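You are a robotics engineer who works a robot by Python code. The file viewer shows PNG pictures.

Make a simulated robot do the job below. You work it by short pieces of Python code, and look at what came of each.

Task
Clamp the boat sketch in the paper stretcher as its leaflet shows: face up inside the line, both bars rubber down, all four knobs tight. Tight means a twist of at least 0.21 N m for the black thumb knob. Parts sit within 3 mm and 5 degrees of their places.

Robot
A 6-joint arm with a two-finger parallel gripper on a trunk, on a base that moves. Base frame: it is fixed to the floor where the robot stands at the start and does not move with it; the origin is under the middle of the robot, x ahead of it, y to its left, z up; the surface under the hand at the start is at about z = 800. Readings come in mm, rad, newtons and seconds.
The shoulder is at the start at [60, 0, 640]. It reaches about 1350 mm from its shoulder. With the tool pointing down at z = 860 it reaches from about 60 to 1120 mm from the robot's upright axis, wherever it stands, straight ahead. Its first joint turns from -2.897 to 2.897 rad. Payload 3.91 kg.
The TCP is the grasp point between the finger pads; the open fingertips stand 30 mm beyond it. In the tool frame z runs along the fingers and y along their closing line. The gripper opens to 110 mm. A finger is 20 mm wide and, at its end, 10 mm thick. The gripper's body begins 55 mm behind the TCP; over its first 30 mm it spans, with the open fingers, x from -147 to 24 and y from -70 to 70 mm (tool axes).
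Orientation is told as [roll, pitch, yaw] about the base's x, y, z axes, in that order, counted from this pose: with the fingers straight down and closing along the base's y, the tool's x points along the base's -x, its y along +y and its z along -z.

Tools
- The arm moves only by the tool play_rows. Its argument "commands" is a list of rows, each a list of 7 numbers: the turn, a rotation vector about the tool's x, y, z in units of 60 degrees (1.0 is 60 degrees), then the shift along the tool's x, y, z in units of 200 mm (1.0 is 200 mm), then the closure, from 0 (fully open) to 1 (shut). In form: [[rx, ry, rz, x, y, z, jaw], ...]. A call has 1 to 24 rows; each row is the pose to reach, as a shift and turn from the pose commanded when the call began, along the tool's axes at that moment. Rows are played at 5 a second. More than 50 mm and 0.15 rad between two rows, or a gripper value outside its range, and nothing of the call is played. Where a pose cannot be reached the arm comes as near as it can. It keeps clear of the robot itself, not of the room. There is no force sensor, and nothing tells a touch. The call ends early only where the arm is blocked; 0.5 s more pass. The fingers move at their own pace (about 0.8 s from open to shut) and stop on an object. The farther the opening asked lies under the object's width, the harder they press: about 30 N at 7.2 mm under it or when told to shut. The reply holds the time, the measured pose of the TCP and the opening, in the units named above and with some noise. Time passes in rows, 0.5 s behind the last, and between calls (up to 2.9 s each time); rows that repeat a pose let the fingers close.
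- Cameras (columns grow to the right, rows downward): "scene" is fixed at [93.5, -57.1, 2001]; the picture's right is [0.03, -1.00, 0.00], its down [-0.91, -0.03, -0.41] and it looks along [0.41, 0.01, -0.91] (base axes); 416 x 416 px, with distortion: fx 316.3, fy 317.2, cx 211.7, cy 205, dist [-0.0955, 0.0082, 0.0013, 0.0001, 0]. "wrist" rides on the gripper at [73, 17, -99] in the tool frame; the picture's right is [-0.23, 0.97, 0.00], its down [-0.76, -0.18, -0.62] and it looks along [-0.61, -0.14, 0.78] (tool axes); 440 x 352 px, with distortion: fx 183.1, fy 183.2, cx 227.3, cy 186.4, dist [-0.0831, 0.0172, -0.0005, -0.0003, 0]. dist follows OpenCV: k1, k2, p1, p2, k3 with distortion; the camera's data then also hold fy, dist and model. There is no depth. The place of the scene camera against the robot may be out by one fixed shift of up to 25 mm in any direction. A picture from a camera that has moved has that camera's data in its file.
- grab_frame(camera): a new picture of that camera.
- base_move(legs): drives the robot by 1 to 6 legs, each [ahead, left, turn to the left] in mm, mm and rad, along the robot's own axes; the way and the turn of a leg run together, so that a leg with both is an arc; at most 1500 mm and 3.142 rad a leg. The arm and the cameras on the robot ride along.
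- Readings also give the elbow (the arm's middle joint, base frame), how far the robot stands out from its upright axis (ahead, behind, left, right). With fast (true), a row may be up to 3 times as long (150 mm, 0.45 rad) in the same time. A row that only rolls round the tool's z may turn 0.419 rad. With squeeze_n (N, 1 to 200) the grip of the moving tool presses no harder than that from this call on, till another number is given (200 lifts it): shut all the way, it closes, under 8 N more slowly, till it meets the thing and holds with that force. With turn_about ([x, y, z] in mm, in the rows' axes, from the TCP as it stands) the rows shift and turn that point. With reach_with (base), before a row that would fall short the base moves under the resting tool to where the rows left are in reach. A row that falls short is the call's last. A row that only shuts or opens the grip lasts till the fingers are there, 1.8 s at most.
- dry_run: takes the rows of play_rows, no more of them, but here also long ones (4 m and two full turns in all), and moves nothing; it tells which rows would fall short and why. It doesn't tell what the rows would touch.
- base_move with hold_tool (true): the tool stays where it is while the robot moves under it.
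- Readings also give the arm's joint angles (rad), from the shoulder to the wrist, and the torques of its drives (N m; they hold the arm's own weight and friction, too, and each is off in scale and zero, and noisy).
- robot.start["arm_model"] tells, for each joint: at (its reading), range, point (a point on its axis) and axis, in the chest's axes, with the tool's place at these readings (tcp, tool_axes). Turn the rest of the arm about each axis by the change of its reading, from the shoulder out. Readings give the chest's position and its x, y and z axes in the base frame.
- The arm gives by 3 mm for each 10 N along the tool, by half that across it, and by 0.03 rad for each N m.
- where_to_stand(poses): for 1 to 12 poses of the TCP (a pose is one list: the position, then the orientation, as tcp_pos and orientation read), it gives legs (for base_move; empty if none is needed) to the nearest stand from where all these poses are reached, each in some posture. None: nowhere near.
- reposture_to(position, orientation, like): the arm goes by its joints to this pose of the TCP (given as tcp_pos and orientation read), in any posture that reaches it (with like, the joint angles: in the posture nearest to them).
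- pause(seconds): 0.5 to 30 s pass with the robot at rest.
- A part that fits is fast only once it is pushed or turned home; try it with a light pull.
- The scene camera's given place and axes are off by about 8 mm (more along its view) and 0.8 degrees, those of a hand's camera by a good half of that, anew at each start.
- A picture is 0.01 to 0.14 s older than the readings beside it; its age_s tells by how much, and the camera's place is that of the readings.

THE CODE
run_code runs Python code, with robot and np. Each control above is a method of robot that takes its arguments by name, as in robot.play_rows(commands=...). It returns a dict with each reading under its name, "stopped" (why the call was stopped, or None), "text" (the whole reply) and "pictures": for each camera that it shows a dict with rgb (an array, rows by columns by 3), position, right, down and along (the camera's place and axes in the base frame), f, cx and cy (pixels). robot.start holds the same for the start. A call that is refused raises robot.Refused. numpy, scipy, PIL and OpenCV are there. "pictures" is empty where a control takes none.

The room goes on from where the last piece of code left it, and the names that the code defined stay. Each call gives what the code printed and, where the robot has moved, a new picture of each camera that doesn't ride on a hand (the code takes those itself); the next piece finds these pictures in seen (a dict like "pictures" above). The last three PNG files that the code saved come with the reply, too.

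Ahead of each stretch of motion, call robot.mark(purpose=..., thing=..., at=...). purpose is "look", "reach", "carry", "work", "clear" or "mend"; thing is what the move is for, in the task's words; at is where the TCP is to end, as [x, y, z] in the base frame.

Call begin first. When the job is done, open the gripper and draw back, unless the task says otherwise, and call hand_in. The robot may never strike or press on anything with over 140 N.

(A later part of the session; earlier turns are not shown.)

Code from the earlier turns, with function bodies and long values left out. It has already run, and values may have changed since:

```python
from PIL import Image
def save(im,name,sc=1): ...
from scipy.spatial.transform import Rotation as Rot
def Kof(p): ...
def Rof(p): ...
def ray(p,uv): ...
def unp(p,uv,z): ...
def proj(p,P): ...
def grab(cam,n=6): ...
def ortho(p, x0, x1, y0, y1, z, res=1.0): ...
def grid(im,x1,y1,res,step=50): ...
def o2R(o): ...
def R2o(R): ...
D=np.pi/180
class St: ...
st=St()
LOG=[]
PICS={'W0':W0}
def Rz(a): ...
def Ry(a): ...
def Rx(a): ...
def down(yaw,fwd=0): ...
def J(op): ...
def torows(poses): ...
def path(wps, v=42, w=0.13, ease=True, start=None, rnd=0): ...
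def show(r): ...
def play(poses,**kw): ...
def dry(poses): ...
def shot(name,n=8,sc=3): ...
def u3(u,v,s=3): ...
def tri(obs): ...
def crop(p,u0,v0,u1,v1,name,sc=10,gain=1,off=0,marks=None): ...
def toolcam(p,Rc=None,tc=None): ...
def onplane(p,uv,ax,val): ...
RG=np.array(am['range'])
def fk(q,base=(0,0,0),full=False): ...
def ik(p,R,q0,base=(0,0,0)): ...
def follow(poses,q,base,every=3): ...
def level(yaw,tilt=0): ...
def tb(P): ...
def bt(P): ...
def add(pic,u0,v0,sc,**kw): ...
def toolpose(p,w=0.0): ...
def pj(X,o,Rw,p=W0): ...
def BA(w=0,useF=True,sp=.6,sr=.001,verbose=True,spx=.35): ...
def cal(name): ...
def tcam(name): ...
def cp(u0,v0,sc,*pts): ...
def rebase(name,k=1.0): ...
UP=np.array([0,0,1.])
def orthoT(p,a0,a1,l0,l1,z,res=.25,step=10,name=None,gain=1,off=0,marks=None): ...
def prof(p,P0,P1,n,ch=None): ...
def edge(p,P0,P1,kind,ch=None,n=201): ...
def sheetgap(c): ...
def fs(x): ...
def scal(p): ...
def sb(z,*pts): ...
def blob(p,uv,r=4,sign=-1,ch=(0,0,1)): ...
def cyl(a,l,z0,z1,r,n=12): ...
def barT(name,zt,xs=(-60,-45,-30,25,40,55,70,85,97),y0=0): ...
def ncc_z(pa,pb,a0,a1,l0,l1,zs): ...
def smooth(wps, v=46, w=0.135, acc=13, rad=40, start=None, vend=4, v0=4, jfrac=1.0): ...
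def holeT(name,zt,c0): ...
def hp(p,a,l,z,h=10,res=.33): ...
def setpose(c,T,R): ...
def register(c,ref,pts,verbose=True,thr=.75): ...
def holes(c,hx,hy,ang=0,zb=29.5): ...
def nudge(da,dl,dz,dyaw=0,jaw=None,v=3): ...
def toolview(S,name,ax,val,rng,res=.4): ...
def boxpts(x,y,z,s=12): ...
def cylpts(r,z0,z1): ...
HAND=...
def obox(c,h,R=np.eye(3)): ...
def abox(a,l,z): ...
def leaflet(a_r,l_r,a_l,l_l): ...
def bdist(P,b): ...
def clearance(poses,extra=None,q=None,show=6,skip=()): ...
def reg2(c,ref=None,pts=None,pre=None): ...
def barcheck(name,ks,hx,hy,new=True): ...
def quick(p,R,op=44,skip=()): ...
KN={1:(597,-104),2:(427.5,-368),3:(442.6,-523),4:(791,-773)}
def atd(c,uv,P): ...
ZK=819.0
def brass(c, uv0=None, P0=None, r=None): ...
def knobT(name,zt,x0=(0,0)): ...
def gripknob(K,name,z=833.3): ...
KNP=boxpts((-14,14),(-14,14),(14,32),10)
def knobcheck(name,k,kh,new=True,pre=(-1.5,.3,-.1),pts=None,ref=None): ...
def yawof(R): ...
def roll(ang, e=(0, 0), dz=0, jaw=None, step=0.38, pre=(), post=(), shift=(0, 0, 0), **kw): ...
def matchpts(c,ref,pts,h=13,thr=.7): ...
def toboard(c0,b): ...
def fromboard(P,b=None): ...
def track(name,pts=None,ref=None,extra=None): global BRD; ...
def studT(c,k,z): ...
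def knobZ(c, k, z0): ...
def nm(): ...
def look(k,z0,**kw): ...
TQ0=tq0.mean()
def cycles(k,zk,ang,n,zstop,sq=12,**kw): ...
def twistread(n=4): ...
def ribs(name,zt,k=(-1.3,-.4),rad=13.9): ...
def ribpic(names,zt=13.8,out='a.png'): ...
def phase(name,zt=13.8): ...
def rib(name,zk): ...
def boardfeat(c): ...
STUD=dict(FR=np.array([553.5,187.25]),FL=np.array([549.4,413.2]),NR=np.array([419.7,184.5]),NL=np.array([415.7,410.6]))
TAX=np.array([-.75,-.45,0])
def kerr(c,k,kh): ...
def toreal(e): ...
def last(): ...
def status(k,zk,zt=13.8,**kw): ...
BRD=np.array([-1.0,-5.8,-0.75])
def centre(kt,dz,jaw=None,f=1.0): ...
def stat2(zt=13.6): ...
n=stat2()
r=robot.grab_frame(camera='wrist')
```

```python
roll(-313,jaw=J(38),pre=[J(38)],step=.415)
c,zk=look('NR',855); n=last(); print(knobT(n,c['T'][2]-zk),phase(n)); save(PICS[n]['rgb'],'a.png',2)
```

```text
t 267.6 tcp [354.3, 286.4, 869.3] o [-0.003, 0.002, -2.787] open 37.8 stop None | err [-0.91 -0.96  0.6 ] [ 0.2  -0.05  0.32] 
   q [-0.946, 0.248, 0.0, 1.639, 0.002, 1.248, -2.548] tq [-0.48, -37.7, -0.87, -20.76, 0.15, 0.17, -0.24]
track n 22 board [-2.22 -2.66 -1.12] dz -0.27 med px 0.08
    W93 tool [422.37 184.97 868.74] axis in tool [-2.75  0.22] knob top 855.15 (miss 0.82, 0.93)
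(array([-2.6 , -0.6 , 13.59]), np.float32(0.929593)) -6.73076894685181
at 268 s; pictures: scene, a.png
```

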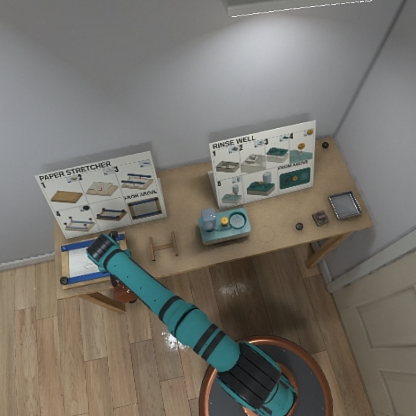

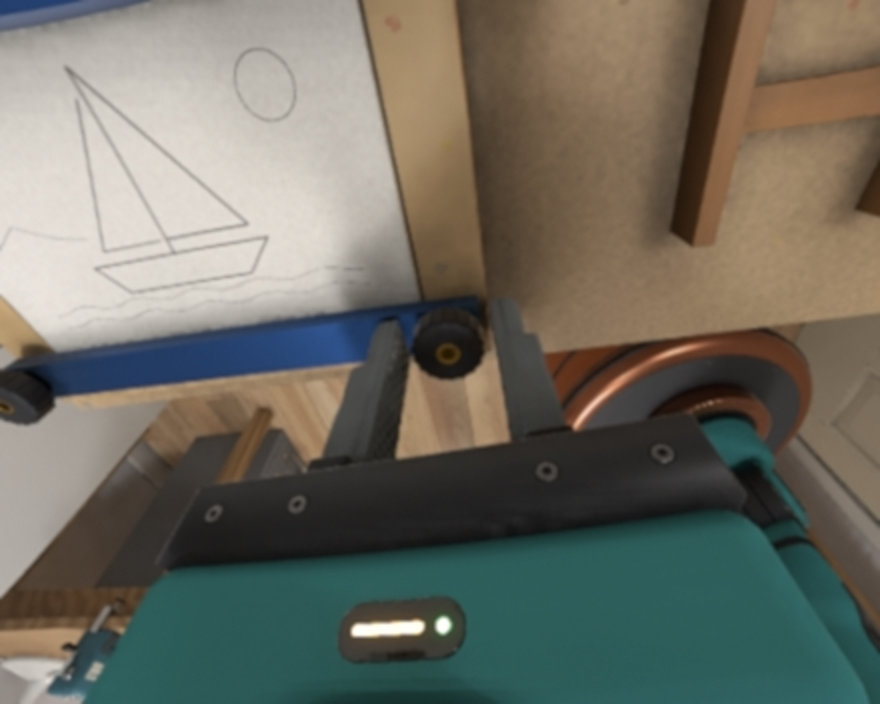

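```python
d=st.R@np.array([-1.6,0,0]); play([(st.p+d,st.R,J(34))])
n0=nm(); shot(n0,n=4,sc=0); print(knobT(n0,13.6),phase(n0))
roll(50,jaw=1.0,pre=[1.0],step=.28,squeeze_n=200)
n=stat2(); c=track(n); ribpic([n0,n],out='b.png'); save(PICS[n]['rgb'],'a.png',2)
```

```text
t 268.6 tcp [351.4, 286.5, 868.1] o [-0.003, 0.0, -2.787] open 34.1 stop None | err [-2.3  -0.31 -0.6 ] [0.16 0.06 0.32] 
   q [-0.948, 0.246, 0.0, 1.642, 0.002, 1.25, -2.546] tq [0.64, -38.05, -1.63, -20.43, 0.22, 0.04, -0.31]
(array([-0.4,  0. , 13.6]), np.float32(0.91755384)) -7.027443439290028
t 270.7 tcp [351.8, 288.8, 869.8] o [0.002, 0.004, 2.629] open 28.0 stop None | err [-1.9   1.99  1.1 ] [-0.21 -0.14  0.63] 
   q [-0.949, 0.248, 0.0, 1.639, -0.003, 1.251, -1.676] tq [1.73, -40.25, -1.03, -20.47, 0.11, 0.23, 0.04]
    W95 twist 0.27 lag 0.63 phase -9.2 yaw 150 [-0.6 -0.4 13.6]
track n 19 board [-2.   -0.78 -1.26] dz -0.88 med px 0.05
W94 N 18 phase(18) -7.0 deg
W95 N 18 phase(18) -9.8 deg
at 271 s; pictures: scene, b.png, a.png
```

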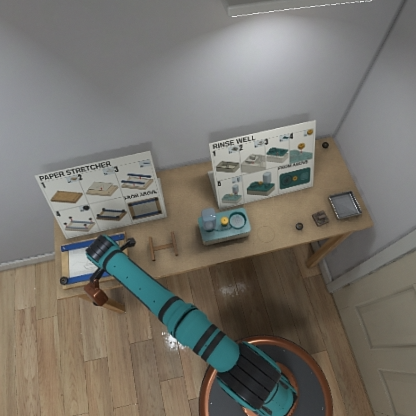

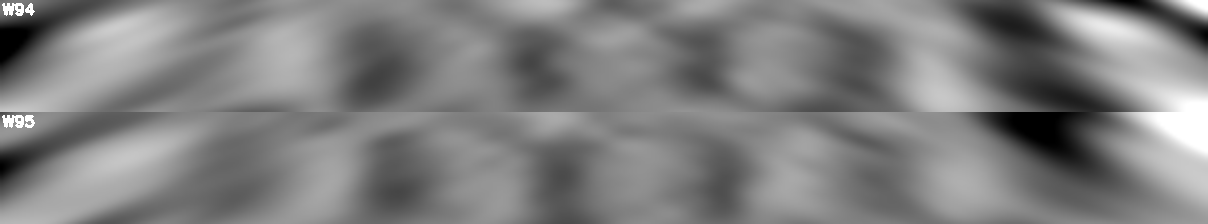

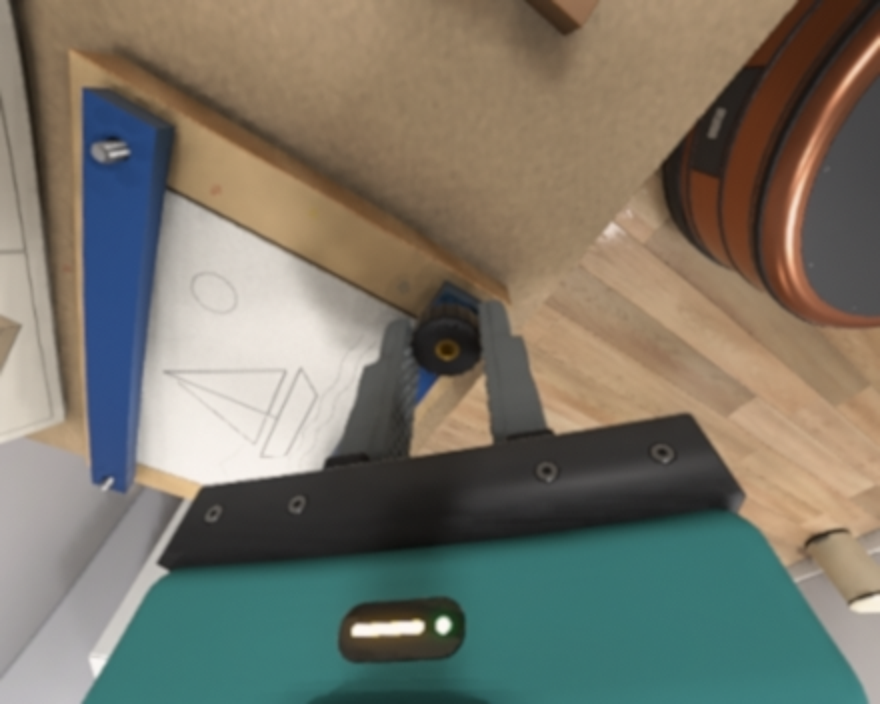

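```python
ns=[last()]
for i in range(2):
    roll(13,jaw=1.0,step=.25); ns.append(stat2())
ribpic(ns)
```

```text
t 271.6 tcp [352.1, 288.8, 870.0] o [-0.002, 0.002, 2.398] open 28.2 stop None | err [-1.6   1.99  1.3 ] [ 0.01 -0.16  0.4 ] 
   q [-0.949, 0.246, 0.0, 1.639, -0.002, 1.251, -1.447] tq [1.06, -41.11, -1.59, -19.02, 0.2, 0.87, -0.06]
    W96 twist 0.17 lag 0.40 phase 3.1 yaw 137 [-0.8 -0.4 13.6]
t 272.5 tcp [354.1, 286.4, 868.7] o [0.0, -0.001, 2.177] open 27.7 stop None | err [ 0.4  -0.41  0.  ] [0.05 0.03 0.73] 
   q [-0.948, 0.248, 0.0, 1.639, -0.002, 1.251, -1.227] tq [1.42, -37.73, -0.86, -20.02, 0.25, 0.26, 0.13]
    W97 twist 0.36 lag 0.73 phase -5.5 yaw 124 [-1.4 -0.4 13.6]
W95 N 18 phase(18) -9.8 deg
W96 N 19 phase(18) 3.3 deg
W97 N 18 phase(18) -5.3 deg
at 272 s; pictures: scene, a.png
```

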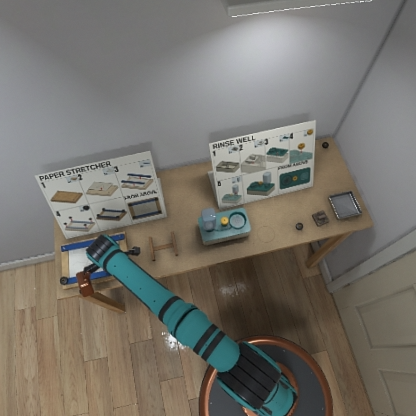

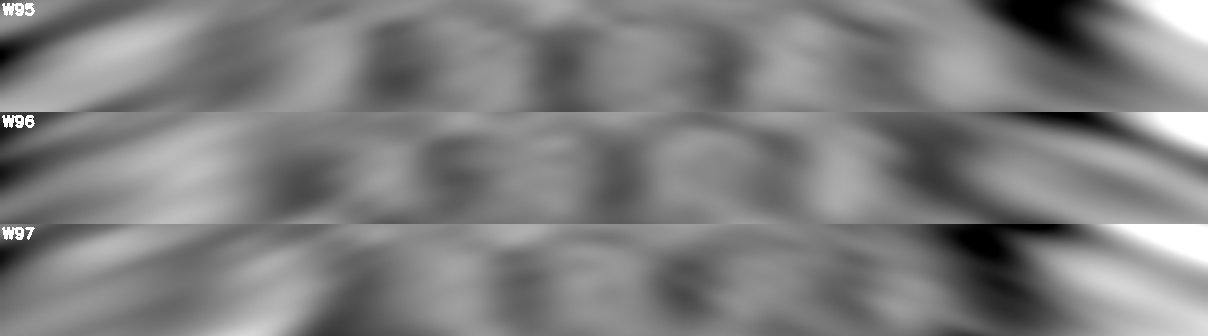

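```python
t=twistread(4)
# earlier readings with shut fingers, against the ribs' phase
for k,p in PICS.items():
    if k[0]=='W' and k[1:].isdigit() and int(k[1:])>35 and p.get('open',99)<29.2:
        L_=[x for x in LOG if np.allclose(x['tcp_pos'],p['tcp'])]
        if L_ and 866<p['tcp'][2]<872:
            x=L_[-1]; lag=Rot.from_matrix(p['Rt']@p['cmd'][1].T).as_rotvec()[2]/D
            print(k,'yaw %.0f open %.1f twist %.2f lag %.2f phase %.1f'%(yawof(p['cmd'][1]),p['open'],x['joint torques'][6]-TQ0,lag,phase(k)))
```

```text
twist [0.36 0.18 0.09 0.13 0.11] mean 0.18 yaw lag [0.39 0.33 0.33 0.33]
W36 yaw 106 open 21.4 twist -0.16 lag 0.05 phase -7.8
W47 yaw -107 open 28.7 twist -0.02 lag 0.20 phase -5.8
W49 yaw -107 open 28.2 twist 0.00 lag 0.03 phase -6.6
W51 yaw -107 open 28.2 twist 0.10 lag 0.03 phase 8.4
W53 yaw -107 open 28.9 twist 0.13 lag 0.60 phase 5.9
W55 yaw -150 open 28.4 twist 0.11 lag 0.29 phase 6.6
W56 yaw -160 open 27.7 twist 0.16 lag 0.49 phase -8.4
W57 yaw 180 open 27.7 twist 0.10 lag 0.78 phase -6.6
W58 yaw 160 open 28.1 twist 0.22 lag 0.83 phase -6.5
W59 yaw 150 open 28.1 twist 0.22 lag 0.69 phase -6.1
W60 yaw 120 open 28.4 twist 0.13 lag 0.55 phase -6.0
W61 yaw 90 open 28.5 twist 0.22 lag 0.18 phase 5.0
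W62 yaw 75 open 27.8 twist 0.52 lag 0.92 phase -1.7
W63 yaw 60 open 28.4 twist 0.10 lag 0.45 phase -5.4
W64 yaw 45 open 27.8 twist 0.36 lag 1.01 phase 8.4
W65 yaw -160 open 27.7 twist 0.09 lag 0.26 phase 7.5
W67 yaw -160 open 28.3 twist -0.06 lag 0.14 phase -7.4
W79 yaw -101 open 28.2 twist -0.06 lag -0.01 phase 2.0
W81 yaw -101 open 28.5 twist -0.08 lag 0.27 phase -8.5
W83 yaw -101 open 28.6 twist 0.01 lag 0.22 phase -2.3
W85 yaw 4 open 27.9 twist 0.33 lag 0.58 phase -5.1
W86 yaw -26 open 28.0 twist 0.41 lag 1.02 phase -4.6
W89 yaw 40 open 28.4 twist -0.03 lag 0.45 phase 2.9
W90 yaw -30 open 28.4 twist 0.13 lag 0.38 phase 1.1
W91 yaw -80 open 27.8 twist 0.24 lag 0.53 phase 3.6
W92 yaw -113 open 27.8 twist 0.20 lag 0.59 phase 6.1
W95 yaw 150 open 28.0 twist 0.27 lag 0.63 phase -9.8
W96 yaw 137 open 28.2 twist 0.17 lag 0.40 phase 3.3
W97 yaw 124 open 27.7 twist 0.36 lag 0.73 phase -5.3
at 274 s; pictures: scene
```

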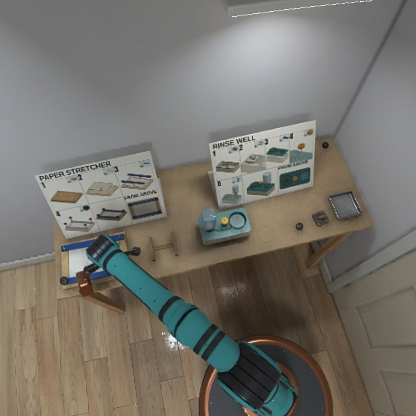

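```python
p0=st.p.copy(); print(tb(p0),KN)
h=bt([442.6,-523,860])
P=[(p0,st.R,J(42))]+smooth([(p0+UP*30,down(124),J(45)),(bt([386,-20,922]),down(122),J(46)),(bt([386,-290,915]),down(120),J(46)),(bt([438,-505,893]),down(120),J(46)),(h,down(120),J(46))],start=(p0,st.R,J(42)),rad=25)
print(len(P)); clearance(P)
for p_,R_,j_ in P: print(np.round(tb(p_),1), round(float(yawof(R_)),1))
```

```text
[416.85 183.32 868.7 ] {1: (597, -104), 2: (427.5, -368), 3: (442.6, -523), 4: (791, -773)}
21
clear [(('fing', 'well'), 26, 14), (('body', 'bottle'), 32, 10), (('fing', 'stamp'), 48, 20), (('fing', 'bottle'), 55, 10), (('fing', 'yel'), 63, 11), (('neck', 'bottle'), 67, 10)] unreach [] q7 -2.23..-1.22 q end [ 0.13  0.12  0.    1.83  0.    1.19 -2.23]
[416.8 183.3 868.7] 124.0
[416.8 183.3 879.1] 124.0
[415.8 176.1 895.8] 124.0
[410.9 144.4 903.2] 123.6
[404.2  99.8 908.3] 123.2
[397.4  55.2 913.4] 122.7
[390.6  10.6 918.5] 122.3
[386.2 -34.3 921.4] 121.9
[386.  -79.7 920.5] 121.6
[ 386.  -125.1  919.3] 121.2
[ 386.  -170.4  918.1] 120.9
[ 386.  -215.8  916.9] 120.5
[ 386.  -261.2  915.7] 120.2
[ 390.1 -306.1  913.3] 120.0
[ 400.5 -350.   908.9] 120.0
[ 411.1 -393.9  904.4] 120.0
[ 421.8 -437.8  899.9] 120.0
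[ 432.4 -481.7  895.3] 120.0
[ 439. -509.  884.] 120.0
[ 441.7 -519.3  866.8] 120.0
[ 442.6 -523.   860. ] 120.0
at 274 s; pictures: none, as the robot has not moved
```

```python
P=[(p0,st.R,J(42))]+smooth([(p0+UP*32,down(124),J(45)),(bt([408,120,920]),down(123),J(46)),(bt([386,-20,922]),down(122),J(46)),(bt([386,-290,915]),down(120),J(46)),(bt([438,-505,893]),down(120),J(46)),(h,down(120),J(46))],start=(p0,st.R,J(42)),rad=25)
robot.mark(purpose='clear',thing='first knob',at=[float(x) for x in p0+UP*30]); play(P[:1])
robot.mark(purpose='reach',thing='third knob',at=[float(h[0]),float(h[1]),833.3]); play(P[1:])
n=nm(); shot(n,sc=2); c=cal(n); K,s_=brass(c,P0=bt([442.6,-523,ZK])); print(n,tb(K),s_,tb(c['T']))
```

```text
t 275.1 tcp [354.7, 287.4, 868.0] o [0.0, 0.002, 2.17] open 41.8 stop None | err [ 1.    0.59 -0.7 ] [-0.09 -0.06  0.33] 
   q [-0.948, 0.248, 0.0, 1.641, -0.002, 1.251, -1.218] tq [0.66, -38.42, -0.96, -20.92, 0.3, -0.07, -0.3]
t 280.2 tcp [566.3, -386.7, 860.0] o [0.0, 0.0, 2.097] open 45.0 stop None | err [1.38 0.97 0.  ] [0.   0.   0.15] 
   q [0.133, 0.112, 0.0, 1.834, 0.0, 1.192, -2.227] tq [0.26, -30.61, -0.74, -20.18, 0.11, -0.06, -0.19]
W98 [ 442.97 -521.65  819.  ] 0.8942885 [ 443.2  -523.02  859.67]
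at 280 s; pictures: scene, W98.png
```

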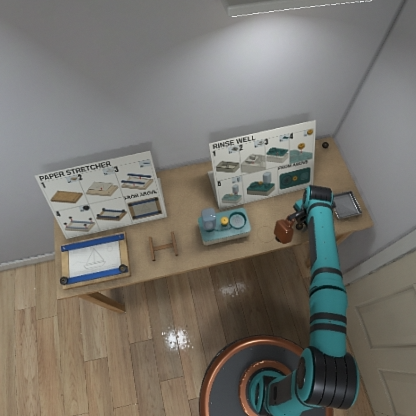

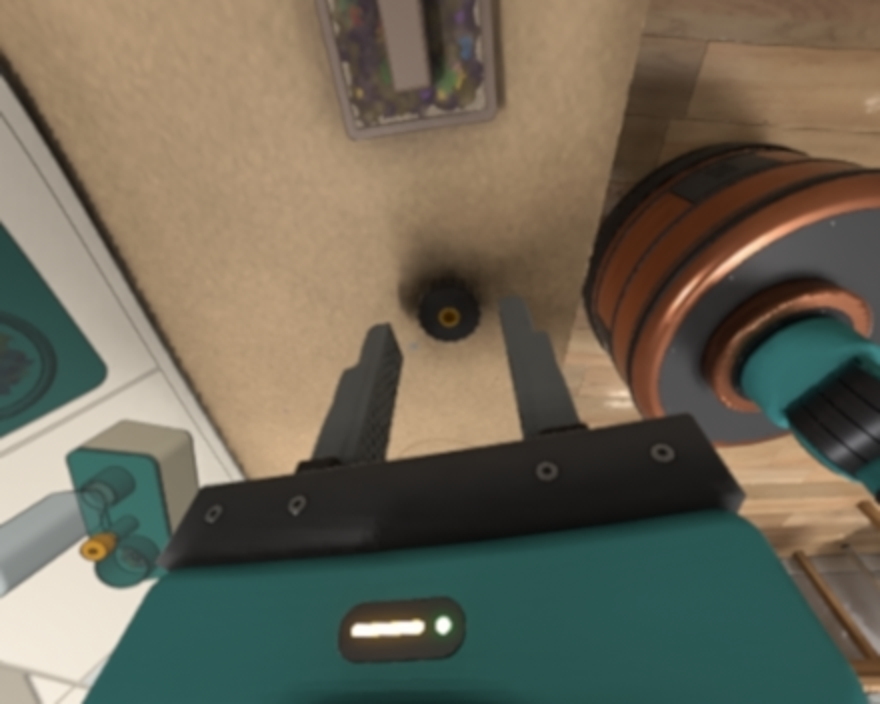

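```python
robot.mark(purpose='reach',thing='third knob',at=[float(K[0]),float(K[1]),833.3])
kh=gripknob(K-c['RT']@TAX,'W98')
c95=track('W95'); 
uvs=proj(c95,cyl(*STUD['FR'],837.3,845,2.75)); crop(c95,40,60,72,92,'b.png',28,gain=1.3,marks=uvs)
c97=track('W97'); print(BRD)
```

```text
t 281.9 tcp [566.0, -387.3, 832.7] o [0.002, -0.001, 2.097] open 28.5 stop None | err [ 1.56 -0.04 -0.76] [-0.01  0.13  0.15] 
   q [0.131, 0.126, 0.0, 1.866, 0.002, 1.15, -2.227] tq [0.96, -30.45, -0.93, -20.35, 0.18, 0.03, -0.32]
tool [ 442.74 -522.31  832.6 ] [  0.12  -0.07 120.15] knob in hand (array([ 0.4, -0.2, 13.6]), np.float32(0.8729901))
track n 19 board [-2.   -0.77 -1.26] dz -0.87 med px 0.05
track n 9 board [-1.04 -1.19 -1.23] dz -0.10 med px 0.04
[-1.04 -1.19 -1.23]
at 282 s; pictures: scene, a.png, b.png
```

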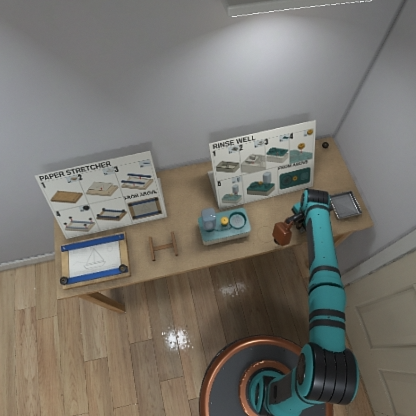

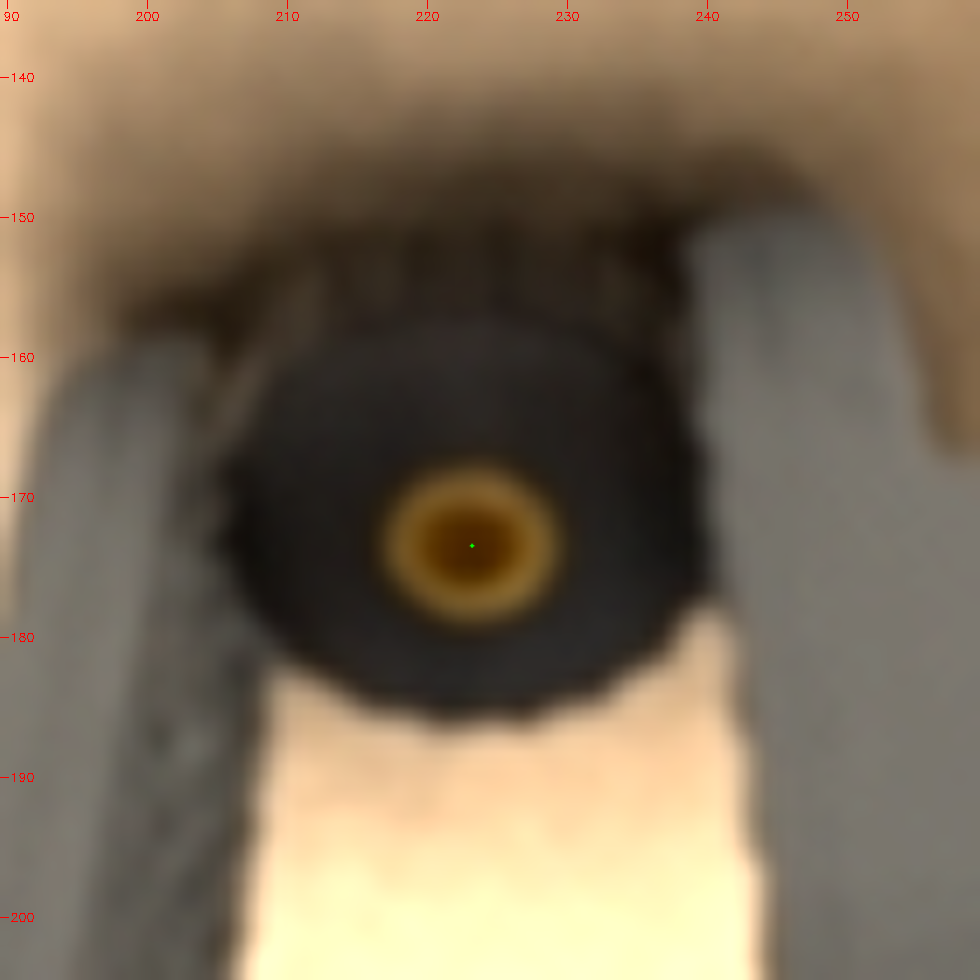

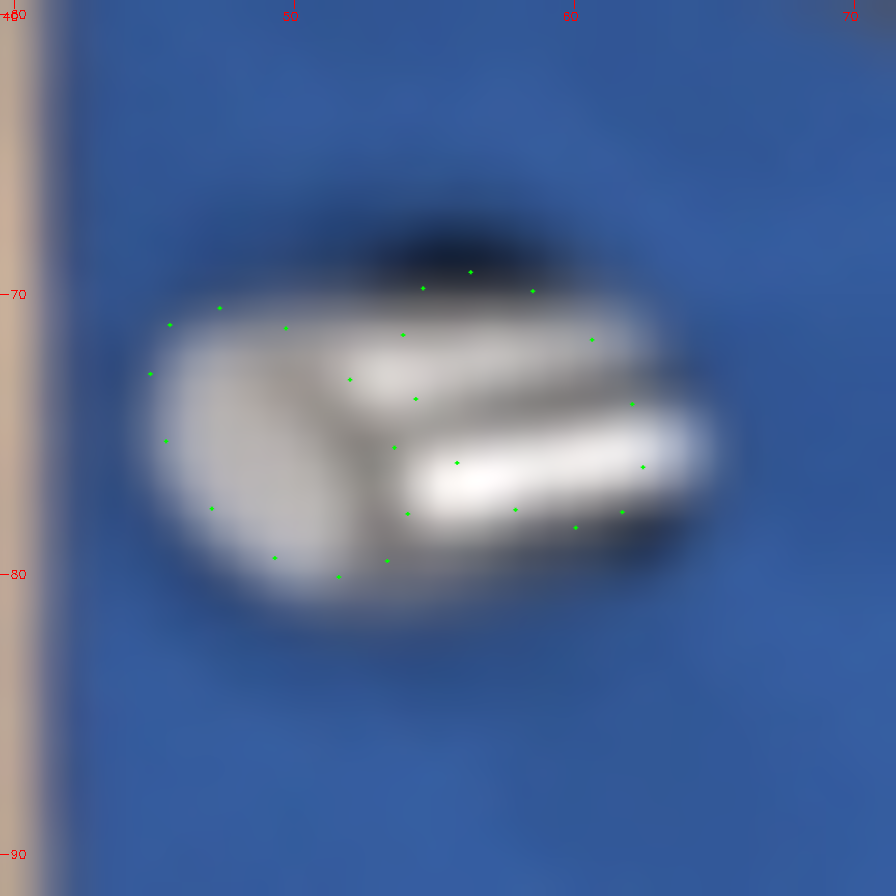

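```python
u_=proj(c95,bt(np.array([[*STUD['FR'],845]])))[0]; s_=tb(unp(c95,u_+[-.1,.8],845))[0]; print(u_,s_); STUD['FR']=s_[:2].copy()
h=fromboard([*STUD['FR'],898]); print(tb(h))
p0=st.p.copy()
W=[(p0+UP*45,down(120),1.0),(bt([420,-460,900]),down(120),1.0),(bt([386,-300,918]),down(132),1.0),(bt([386,-110,925]),down(162),1.0),(h+bt([-22,-30,18]),down(213),1.0),(h,down(218),1.0)]
P=smooth(W,rad=30)
print(len(P)); clearance(P,extra=KNP,show=8)
for p_,R_,j_ in P: print(np.round(tb(p_),1), round(float(yawof(R_)),1))
```

```text
[49.5  75.36] [553.54 187.81 845.  ]
[550.07 185.17 898.  ]
21
clear [(('body', 'bottle'), 36, 9), (('cam', 'bottle'), 37, 12), (('load', 'well'), 45, 6), (('cam', 'ps0'), 45, 20), (('load', 'stamp'), 48, 0), (('fing', 'well'), 50, 6), (('fing', 'stamp'), 52, 0), (('load', 'ps0'), 55, 20)] unreach [] q7 -2.96..-2.10 q end [-0.85  0.43  0.    1.33  0.    1.38 -2.96]
[ 442.2 -522.5  843.8] 120.0
[ 441.9 -521.4  866.3] 120.0
[ 434.2 -500.   885.8] 120.0
[ 420.8 -458.9  898.5] 120.0
[ 410.5 -415.3  905. ] 123.4
[ 401.1 -371.1  910. ] 126.7
[ 391.7 -326.9  915. ] 130.0
[ 386.3 -282.1  918.5] 134.8
[ 386.  -236.7  920.3] 142.0
[ 386.  -191.2  922. ] 149.2
[ 386.  -145.8  923.7] 156.4
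[ 392.4 -102.   924.5] 163.6
[411.8 -61.8 923.4] 171.3
[433.2 -22.  922. ] 178.9
[454.5  17.8 920.7] -173.4
[475.8  57.6 919.3] -165.8
[497.1  97.3 918. ] -158.1
[518.4 136.9 916.2] -150.5
[534.9 164.4 910.2] -145.4
[545.9 179.5 901.4] -142.9
[550.1 185.2 898. ] -142.0
at 282 s; pictures: none, as the robot has not moved
```

```python
robot.mark(purpose='carry',thing='third knob',at=[float(x) for x in h-UP*26])
play(P)
n=nm(); shot(n,sc=2); c=track(n); kt=knobT(n,kh[2],kh[:2]); print(n,'in hand',kt, kerr(c,'FR',kt[0]),tb(c['T']),R2o(c['RT'])/D)
uv=proj(c,cyl(*STUD['FR'],837.3,845,2.75)); print(proj(c,bt(np.array([[*STUD['FR'],837.3]]))))
crop(c,205,130,245,165,'a.png',26,gain=1.5,marks=uv)
```

```text
t 287.4 tcp [480.0, 323.3, 897.9] o [-0.001, 0.005, -2.481] open 28.5 stop None | err [-1.71 -0.46 -0.1 ] [ 0.22 -0.19 -0.15] 
   q [-0.85, 0.419, 0.0, 1.335, 0.0, 1.379, -2.951] tq [0.64, -48.27, -0.65, -20.65, 0.01, 0.1, -0.24]
track n 9 board [-3.31 -2.53 -1.23] dz 0.42 med px 0.04
W99 in hand (array([ 0.2, -0.2, 13.6]), np.float32(0.9682573)) (array([-1.27, -2.4 ]), np.float64(866.3634310426185)) [554.58 189.87 897.97] [  -0.03    0.25 -140.9 ]
[[226.09 148.47]]
at 287 s; pictures: scene, W99.png, a.png
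```

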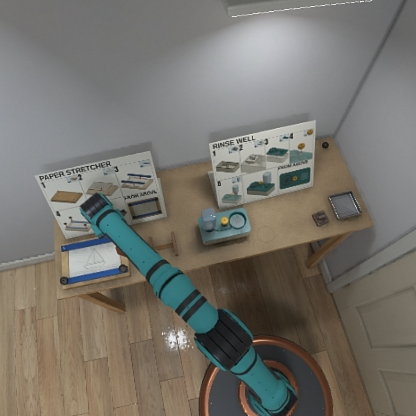

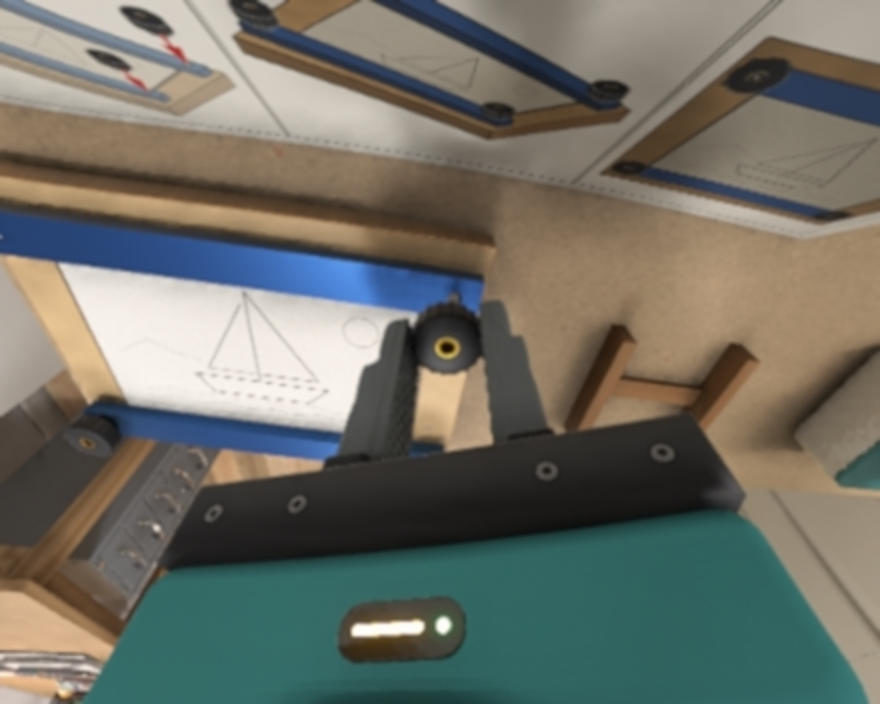

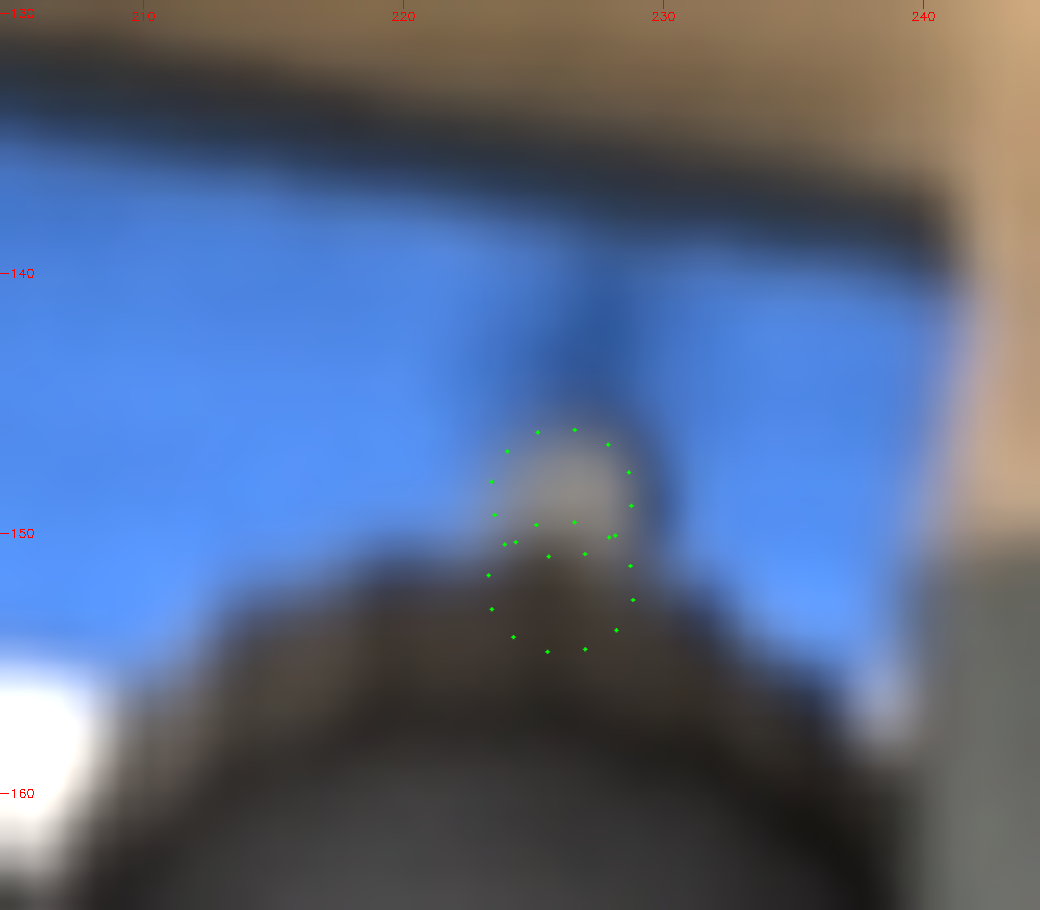

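```python
c99=c; kh=kt[0].copy(); e,zb=kerr(c,'FR',kh); e=toreal(e)*.85; p1=st.p+bt([e[0],e[1],0])-UP*(zb-847.5)
play(path([(st.p+bt([e[0],e[1],-10]),st.R,1.0,9),(p1,st.R,1.0,6)]))
n=nm(); shot(n,sc=0); c=track(n); kt=knobT(n,kh[2],kh[:2]); print(n,kt, kerr(c,'FR',kt[0]), R2o(c['RT'])/D)
c=track(n,ref=c99); print(kerr(c,'FR',kt[0]))
save(PICS[n]['rgb'],'a.png',2)
```

```text
t 288.8 tcp [480.6, 321.9, 878.9] o [0.001, 0.003, -2.481] open 28.5 stop None | err [-0.56  0.39 -0.24] [ 0.06 -0.17 -0.15] 
   q [-0.848, 0.421, 0.0, 1.368, 0.0, 1.344, -2.953] tq [0.47, -49.13, -1.35, -20.51, 0.05, 0.2, -0.29]
track n 7 board [-3.42 -3.18 -1.27] dz 0.21 med px 0.02
W100 (array([ 0.2, -0.2, 13.6]), np.float32(0.9670873)) (array([-0.91, -0.79]), np.float64(847.2037007187253)) [   0.06    0.12 -140.9 ]
track n 6 board [-0.45 -4.41 -0.06] dz -1.08 med px 0.05
(array([ 4.42, -0.58]), np.float64(845.9078779832313))
at 289 s; pictures: scene, a.png
```

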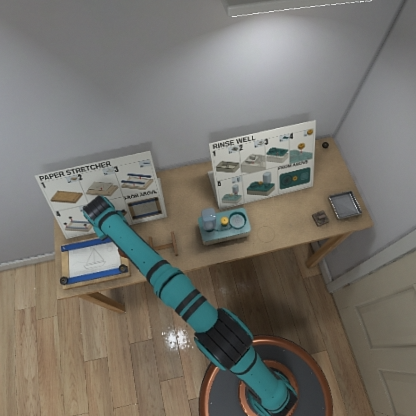

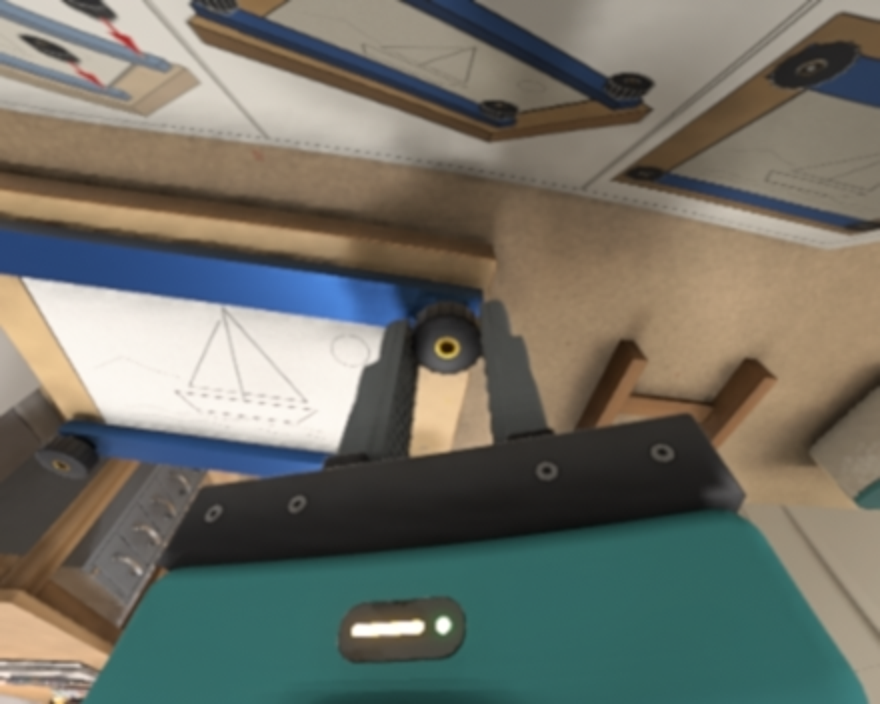

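```python
BRD=np.array([-3.42,-3.18,-1.27]); c=track('W100'); print(kerr(c,'FR',kh))
ims=[orthoT(x,545,600,160,215,837.3,res=.11,step=5) for x in(c99,c)]
Image.fromarray(np.hstack(ims)).save('a.png')
ims=[orthoT(x,545,600,160,215,825,res=.11,step=5) for x in(c99,c)]
Image.fromarray(np.hstack(ims)).save('b.png')
```

```text
track n 7 board [-3.43 -3.17 -1.26] dz 0.22 med px 0.02
(array([-0.9 , -0.78]), np.float64(847.2074223313946))
at 289 s; pictures: a.png, b.png
```

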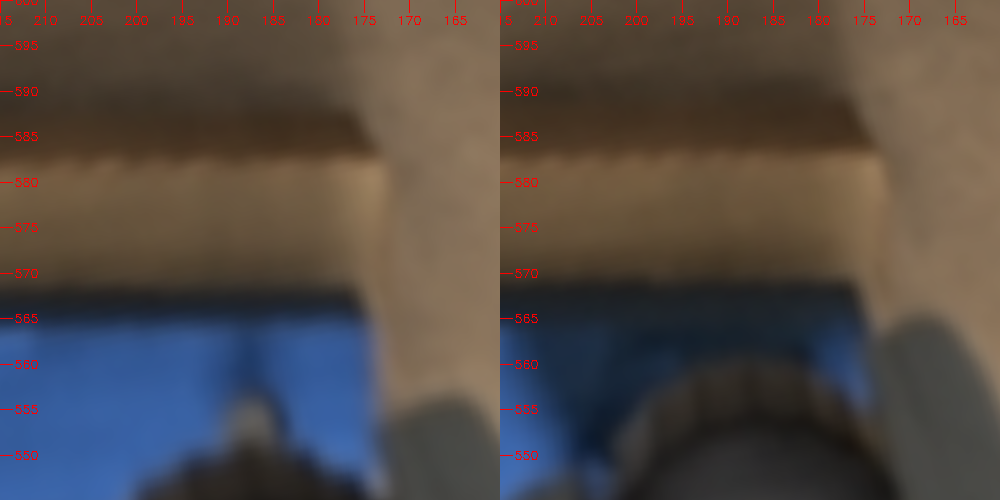

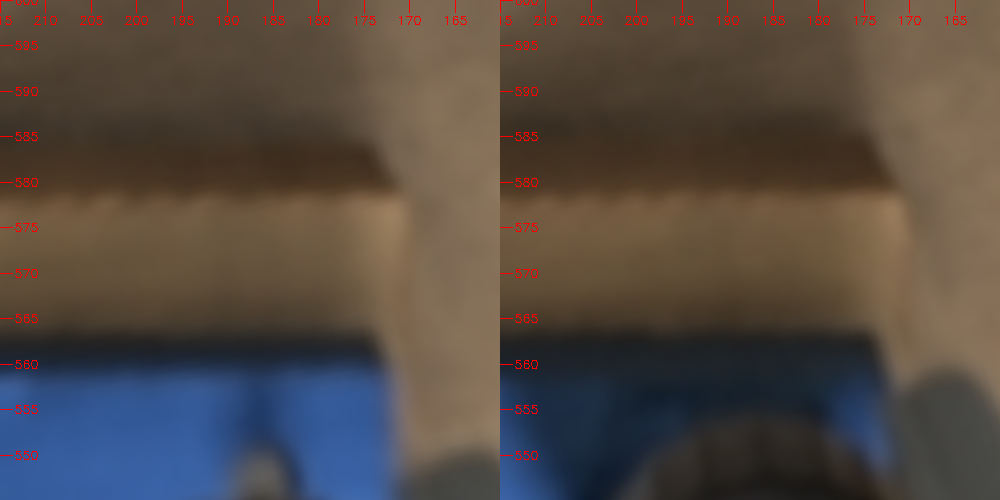

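```python
e,zb=kerr(c,'FR',kh); e=toreal(e)*.9
p1=st.p+bt([e[0],e[1],-1.2]); p2=p1-UP*(zb-1.2-840.3)
play([(p1,st.R,1.0),(p1*.67+p2*.33,st.R,1.0),(p1*.33+p2*.67,st.R,1.0),(p2,st.R,1.0)])
n=nm(); shot(n,sc=0); c=track(n); kt=knobT(n,kh[2],kh[:2]); print(n,kt, kerr(c,'FR',kt[0]), R2o(c['RT'])/D, knobZ(c,'FR',859.6), tb(c['T']))
crop(c,185,125,265,195,'a.png',12,gain=1.5)
```

```text
t 289.9 tcp [480.1, 321.2, 873.9] o [0.001, 0.003, -2.481] open 28.5 stop None | err [-0.44  0.56  1.67] [ 0.06 -0.17 -0.15] 
   q [-0.846, 0.421, 0.0, 1.377, 0.0, 1.337, -2.953] tq [0.81, -44.46, -1.17, -18.07, -0.04, 0.03, -0.29]
track n 13 board [-3.51 -2.87 -1.43] dz 0.65 med px 0.12
W101 (array([ 0.4, -0.2, 13.6]), np.float32(0.9589038)) (array([-0.62, -0.22]), np.float64(842.455635221766)) [   0.04    0.16 -140.72] (np.float64(859.7458936300417), np.float64(0.2644529846518082), np.float32(0.9592593)) [553.78 187.67 874.06]
at 290 s; pictures: scene, a.png
```

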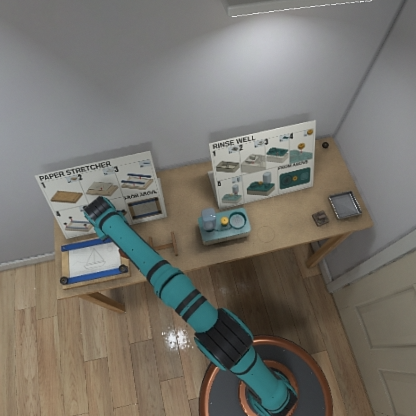

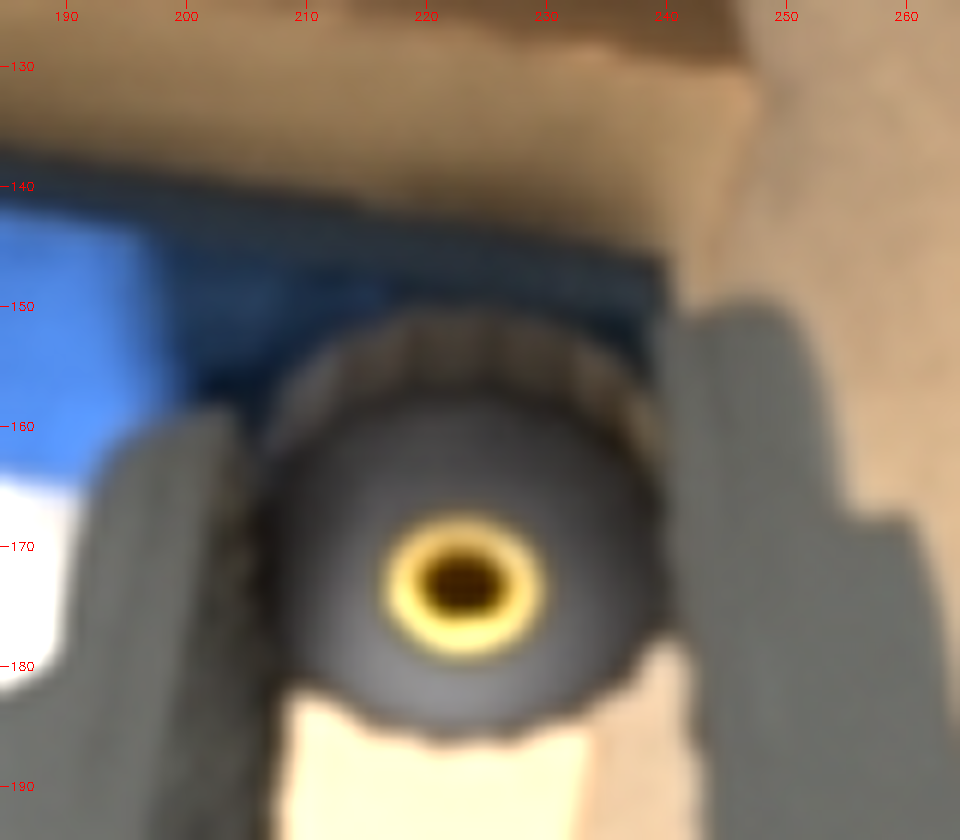

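```python
print(RG[6])
for y in (90,85,80,75,70,65):
    print(y,end=' '); clearance([(np.r_[st.p[:2],868.5],down(y),J(38))],show=2,q=np.array(st.last['joint angles'])+np.array([0,0,0,0,0,0,(218-y)*D]))
print({k:(v.min(0),v.max(0)) for k,v in HAND.items()})
```

```text
[-3.  3.]
90 clear [(('fing', 'ps0'), 32, 0), (('brown', 'ps0'), 45, 0)] unreach [] q7 -0.73..-0.73 q end [-0.84  0.43  0.    1.38  0.    1.33 -0.73]
85 clear [(('fing', 'ps0'), 32, 0), (('brown', 'ps0'), 35, 0)] unreach [] q7 -0.64..-0.64 q end [-0.84  0.43  0.    1.38  0.    1.33 -0.64]
80 clear [(('brown', 'ps0'), 26, 0), (('fing', 'ps0'), 32, 0)] unreach [] q7 -0.55..-0.55 q end [-0.84  0.43  0.    1.38  0.    1.33 -0.55]
75 clear [(('brown', 'ps0'), 16, 0), (('fing', 'ps0'), 32, 0)] unreach [] q7 -0.46..-0.46 q end [-0.84  0.43  0.    1.38  0.    1.33 -0.46]
70 clear [(('brown', 'ps0'), 8, 0), (('fing', 'ps0'), 33, 0)] unreach [] q7 -0.38..-0.38 q end [-0.84  0.43  0.    1.38  0.    1.33 -0.38]
65 clear [(('brown', 'ps0'), 0, 0), (('fing', 'ps0'), 34, 0)] unreach [] q7 -0.29..-0.29 q end [-0.84  0.43  0.    1.38  0.    1.33 -0.29]
{'body': (array([ -46.,  -58., -105.]), array([ 24.,  58., -55.])), 'brown': (array([-150.,  -23., -142.]), array([-30.,  57., -53.])), 'cam': (array([  66.,    3., -140.]), array([ 99.,  34., -99.])), 'neck': (array([ -36.,  -36., -170.]), array([  36.,   36., -100.]))}
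at 290 s; pictures: none, as the robot has not moved
```

```python
robot.mark(purpose='work',thing='third knob',at=[float(x) for x in st.p])
roll(140,e=(1.05,.25),dz=.4,step=.28)
n=nm(); shot(n,n=4,sc=0); b0=BRD.copy(); c=cal(n); kt=knobT(n,13.6); print(n,kt,tb(c['T']))
save(PICS[n]['rgb'],'a.png',2)
```

```text
t 292.5 tcp [481.5, 322.5, 874.0] o [0.002, 0.002, 1.37] open 28.5 stop None | err [-0.48  0.44  2.17] [-0.09  0.14  0.5 ] 
   q [-0.846, 0.428, 0.0, 1.368, 0.0, 1.342, -0.52] tq [2.66, -44.44, -0.98, -18.97, -0.3, -0.58, -0.15]
W102 (array([ 0.4, -0.2, 13.6]), np.float32(0.8901021)) [548.55 183.92 872.61]
at 292 s; pictures: scene, a.png
```

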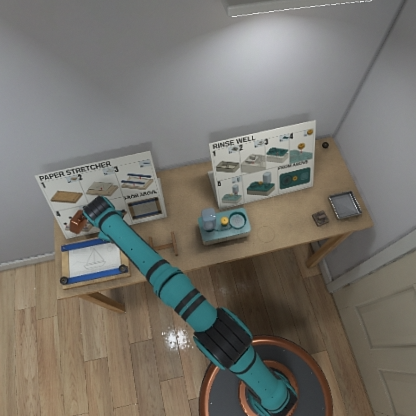

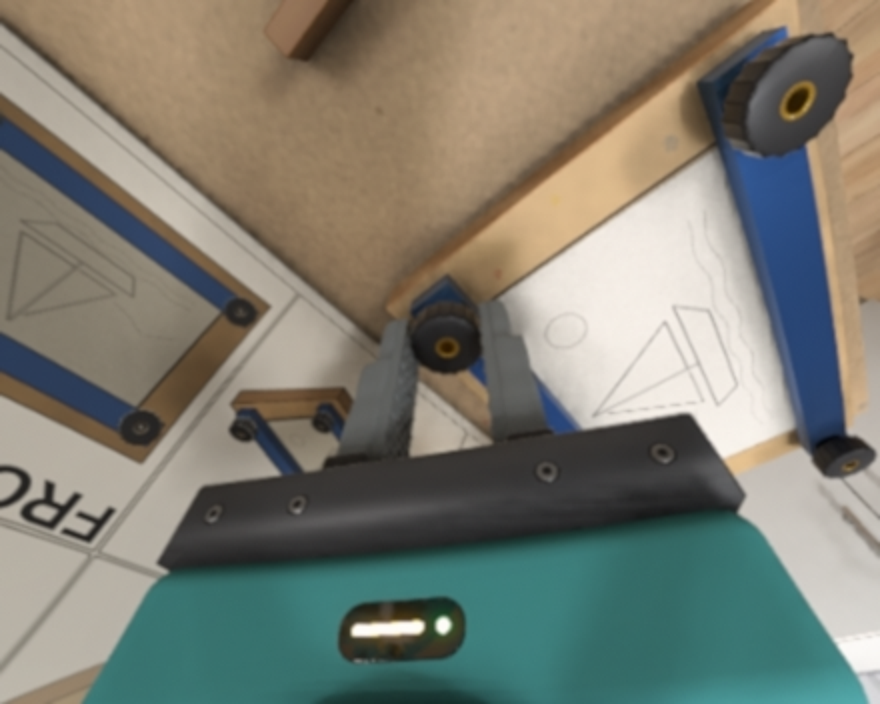

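```python
c=track('W102'); print(knobZ(c,'FR',859.3), studT(c,'FR',850), tb(c['T']))
roll(-140,jaw=J(38),pre=[J(38)],step=.415,dz=2.8,shift=st.R@np.array([1.1,.25,0]))
c,zk=look('FR',859.2); print(knobT(last(),c['T'][2]-zk))
crop(PICS[last()],185,125,265,195,'a.png',12,gain=1.5)
```

```text
track n 20 board [-1.68 -2.52 -1.58] dz 0.88 med px 0.06
(np.float64(859.5640003779106), np.float64(0.0844585586052753), np.float32(0.8934402)) [ 0.29 -0.41 23.5 ] [553.34 188.29 873.5 ]
t 294.9 tcp [480.9, 320.8, 869.2] o [-0.001, -0.003, -2.478] open 37.6 stop None | err [-0.61 -0.24  0.17] [-0.06  0.17  0.02] 
   q [-0.846, 0.426, 0.0, 1.381, 0.002, 1.335, -2.958] tq [0.65, -47.63, -1.35, -20.83, 0.06, 0.1, -0.24]
track n 7 board [-3.38 -4.06 -1.08] dz 0.25 med px 0.04
    W103 tool [554.53 187.73 868.48] axis in tool [-0.8  -0.45] knob top 859.20 (miss 0.00, 0.98)
(array([-1.  , -0.4 ,  9.28]), np.float32(0.9867123))
at 295 s; pictures: scene, a.png
```

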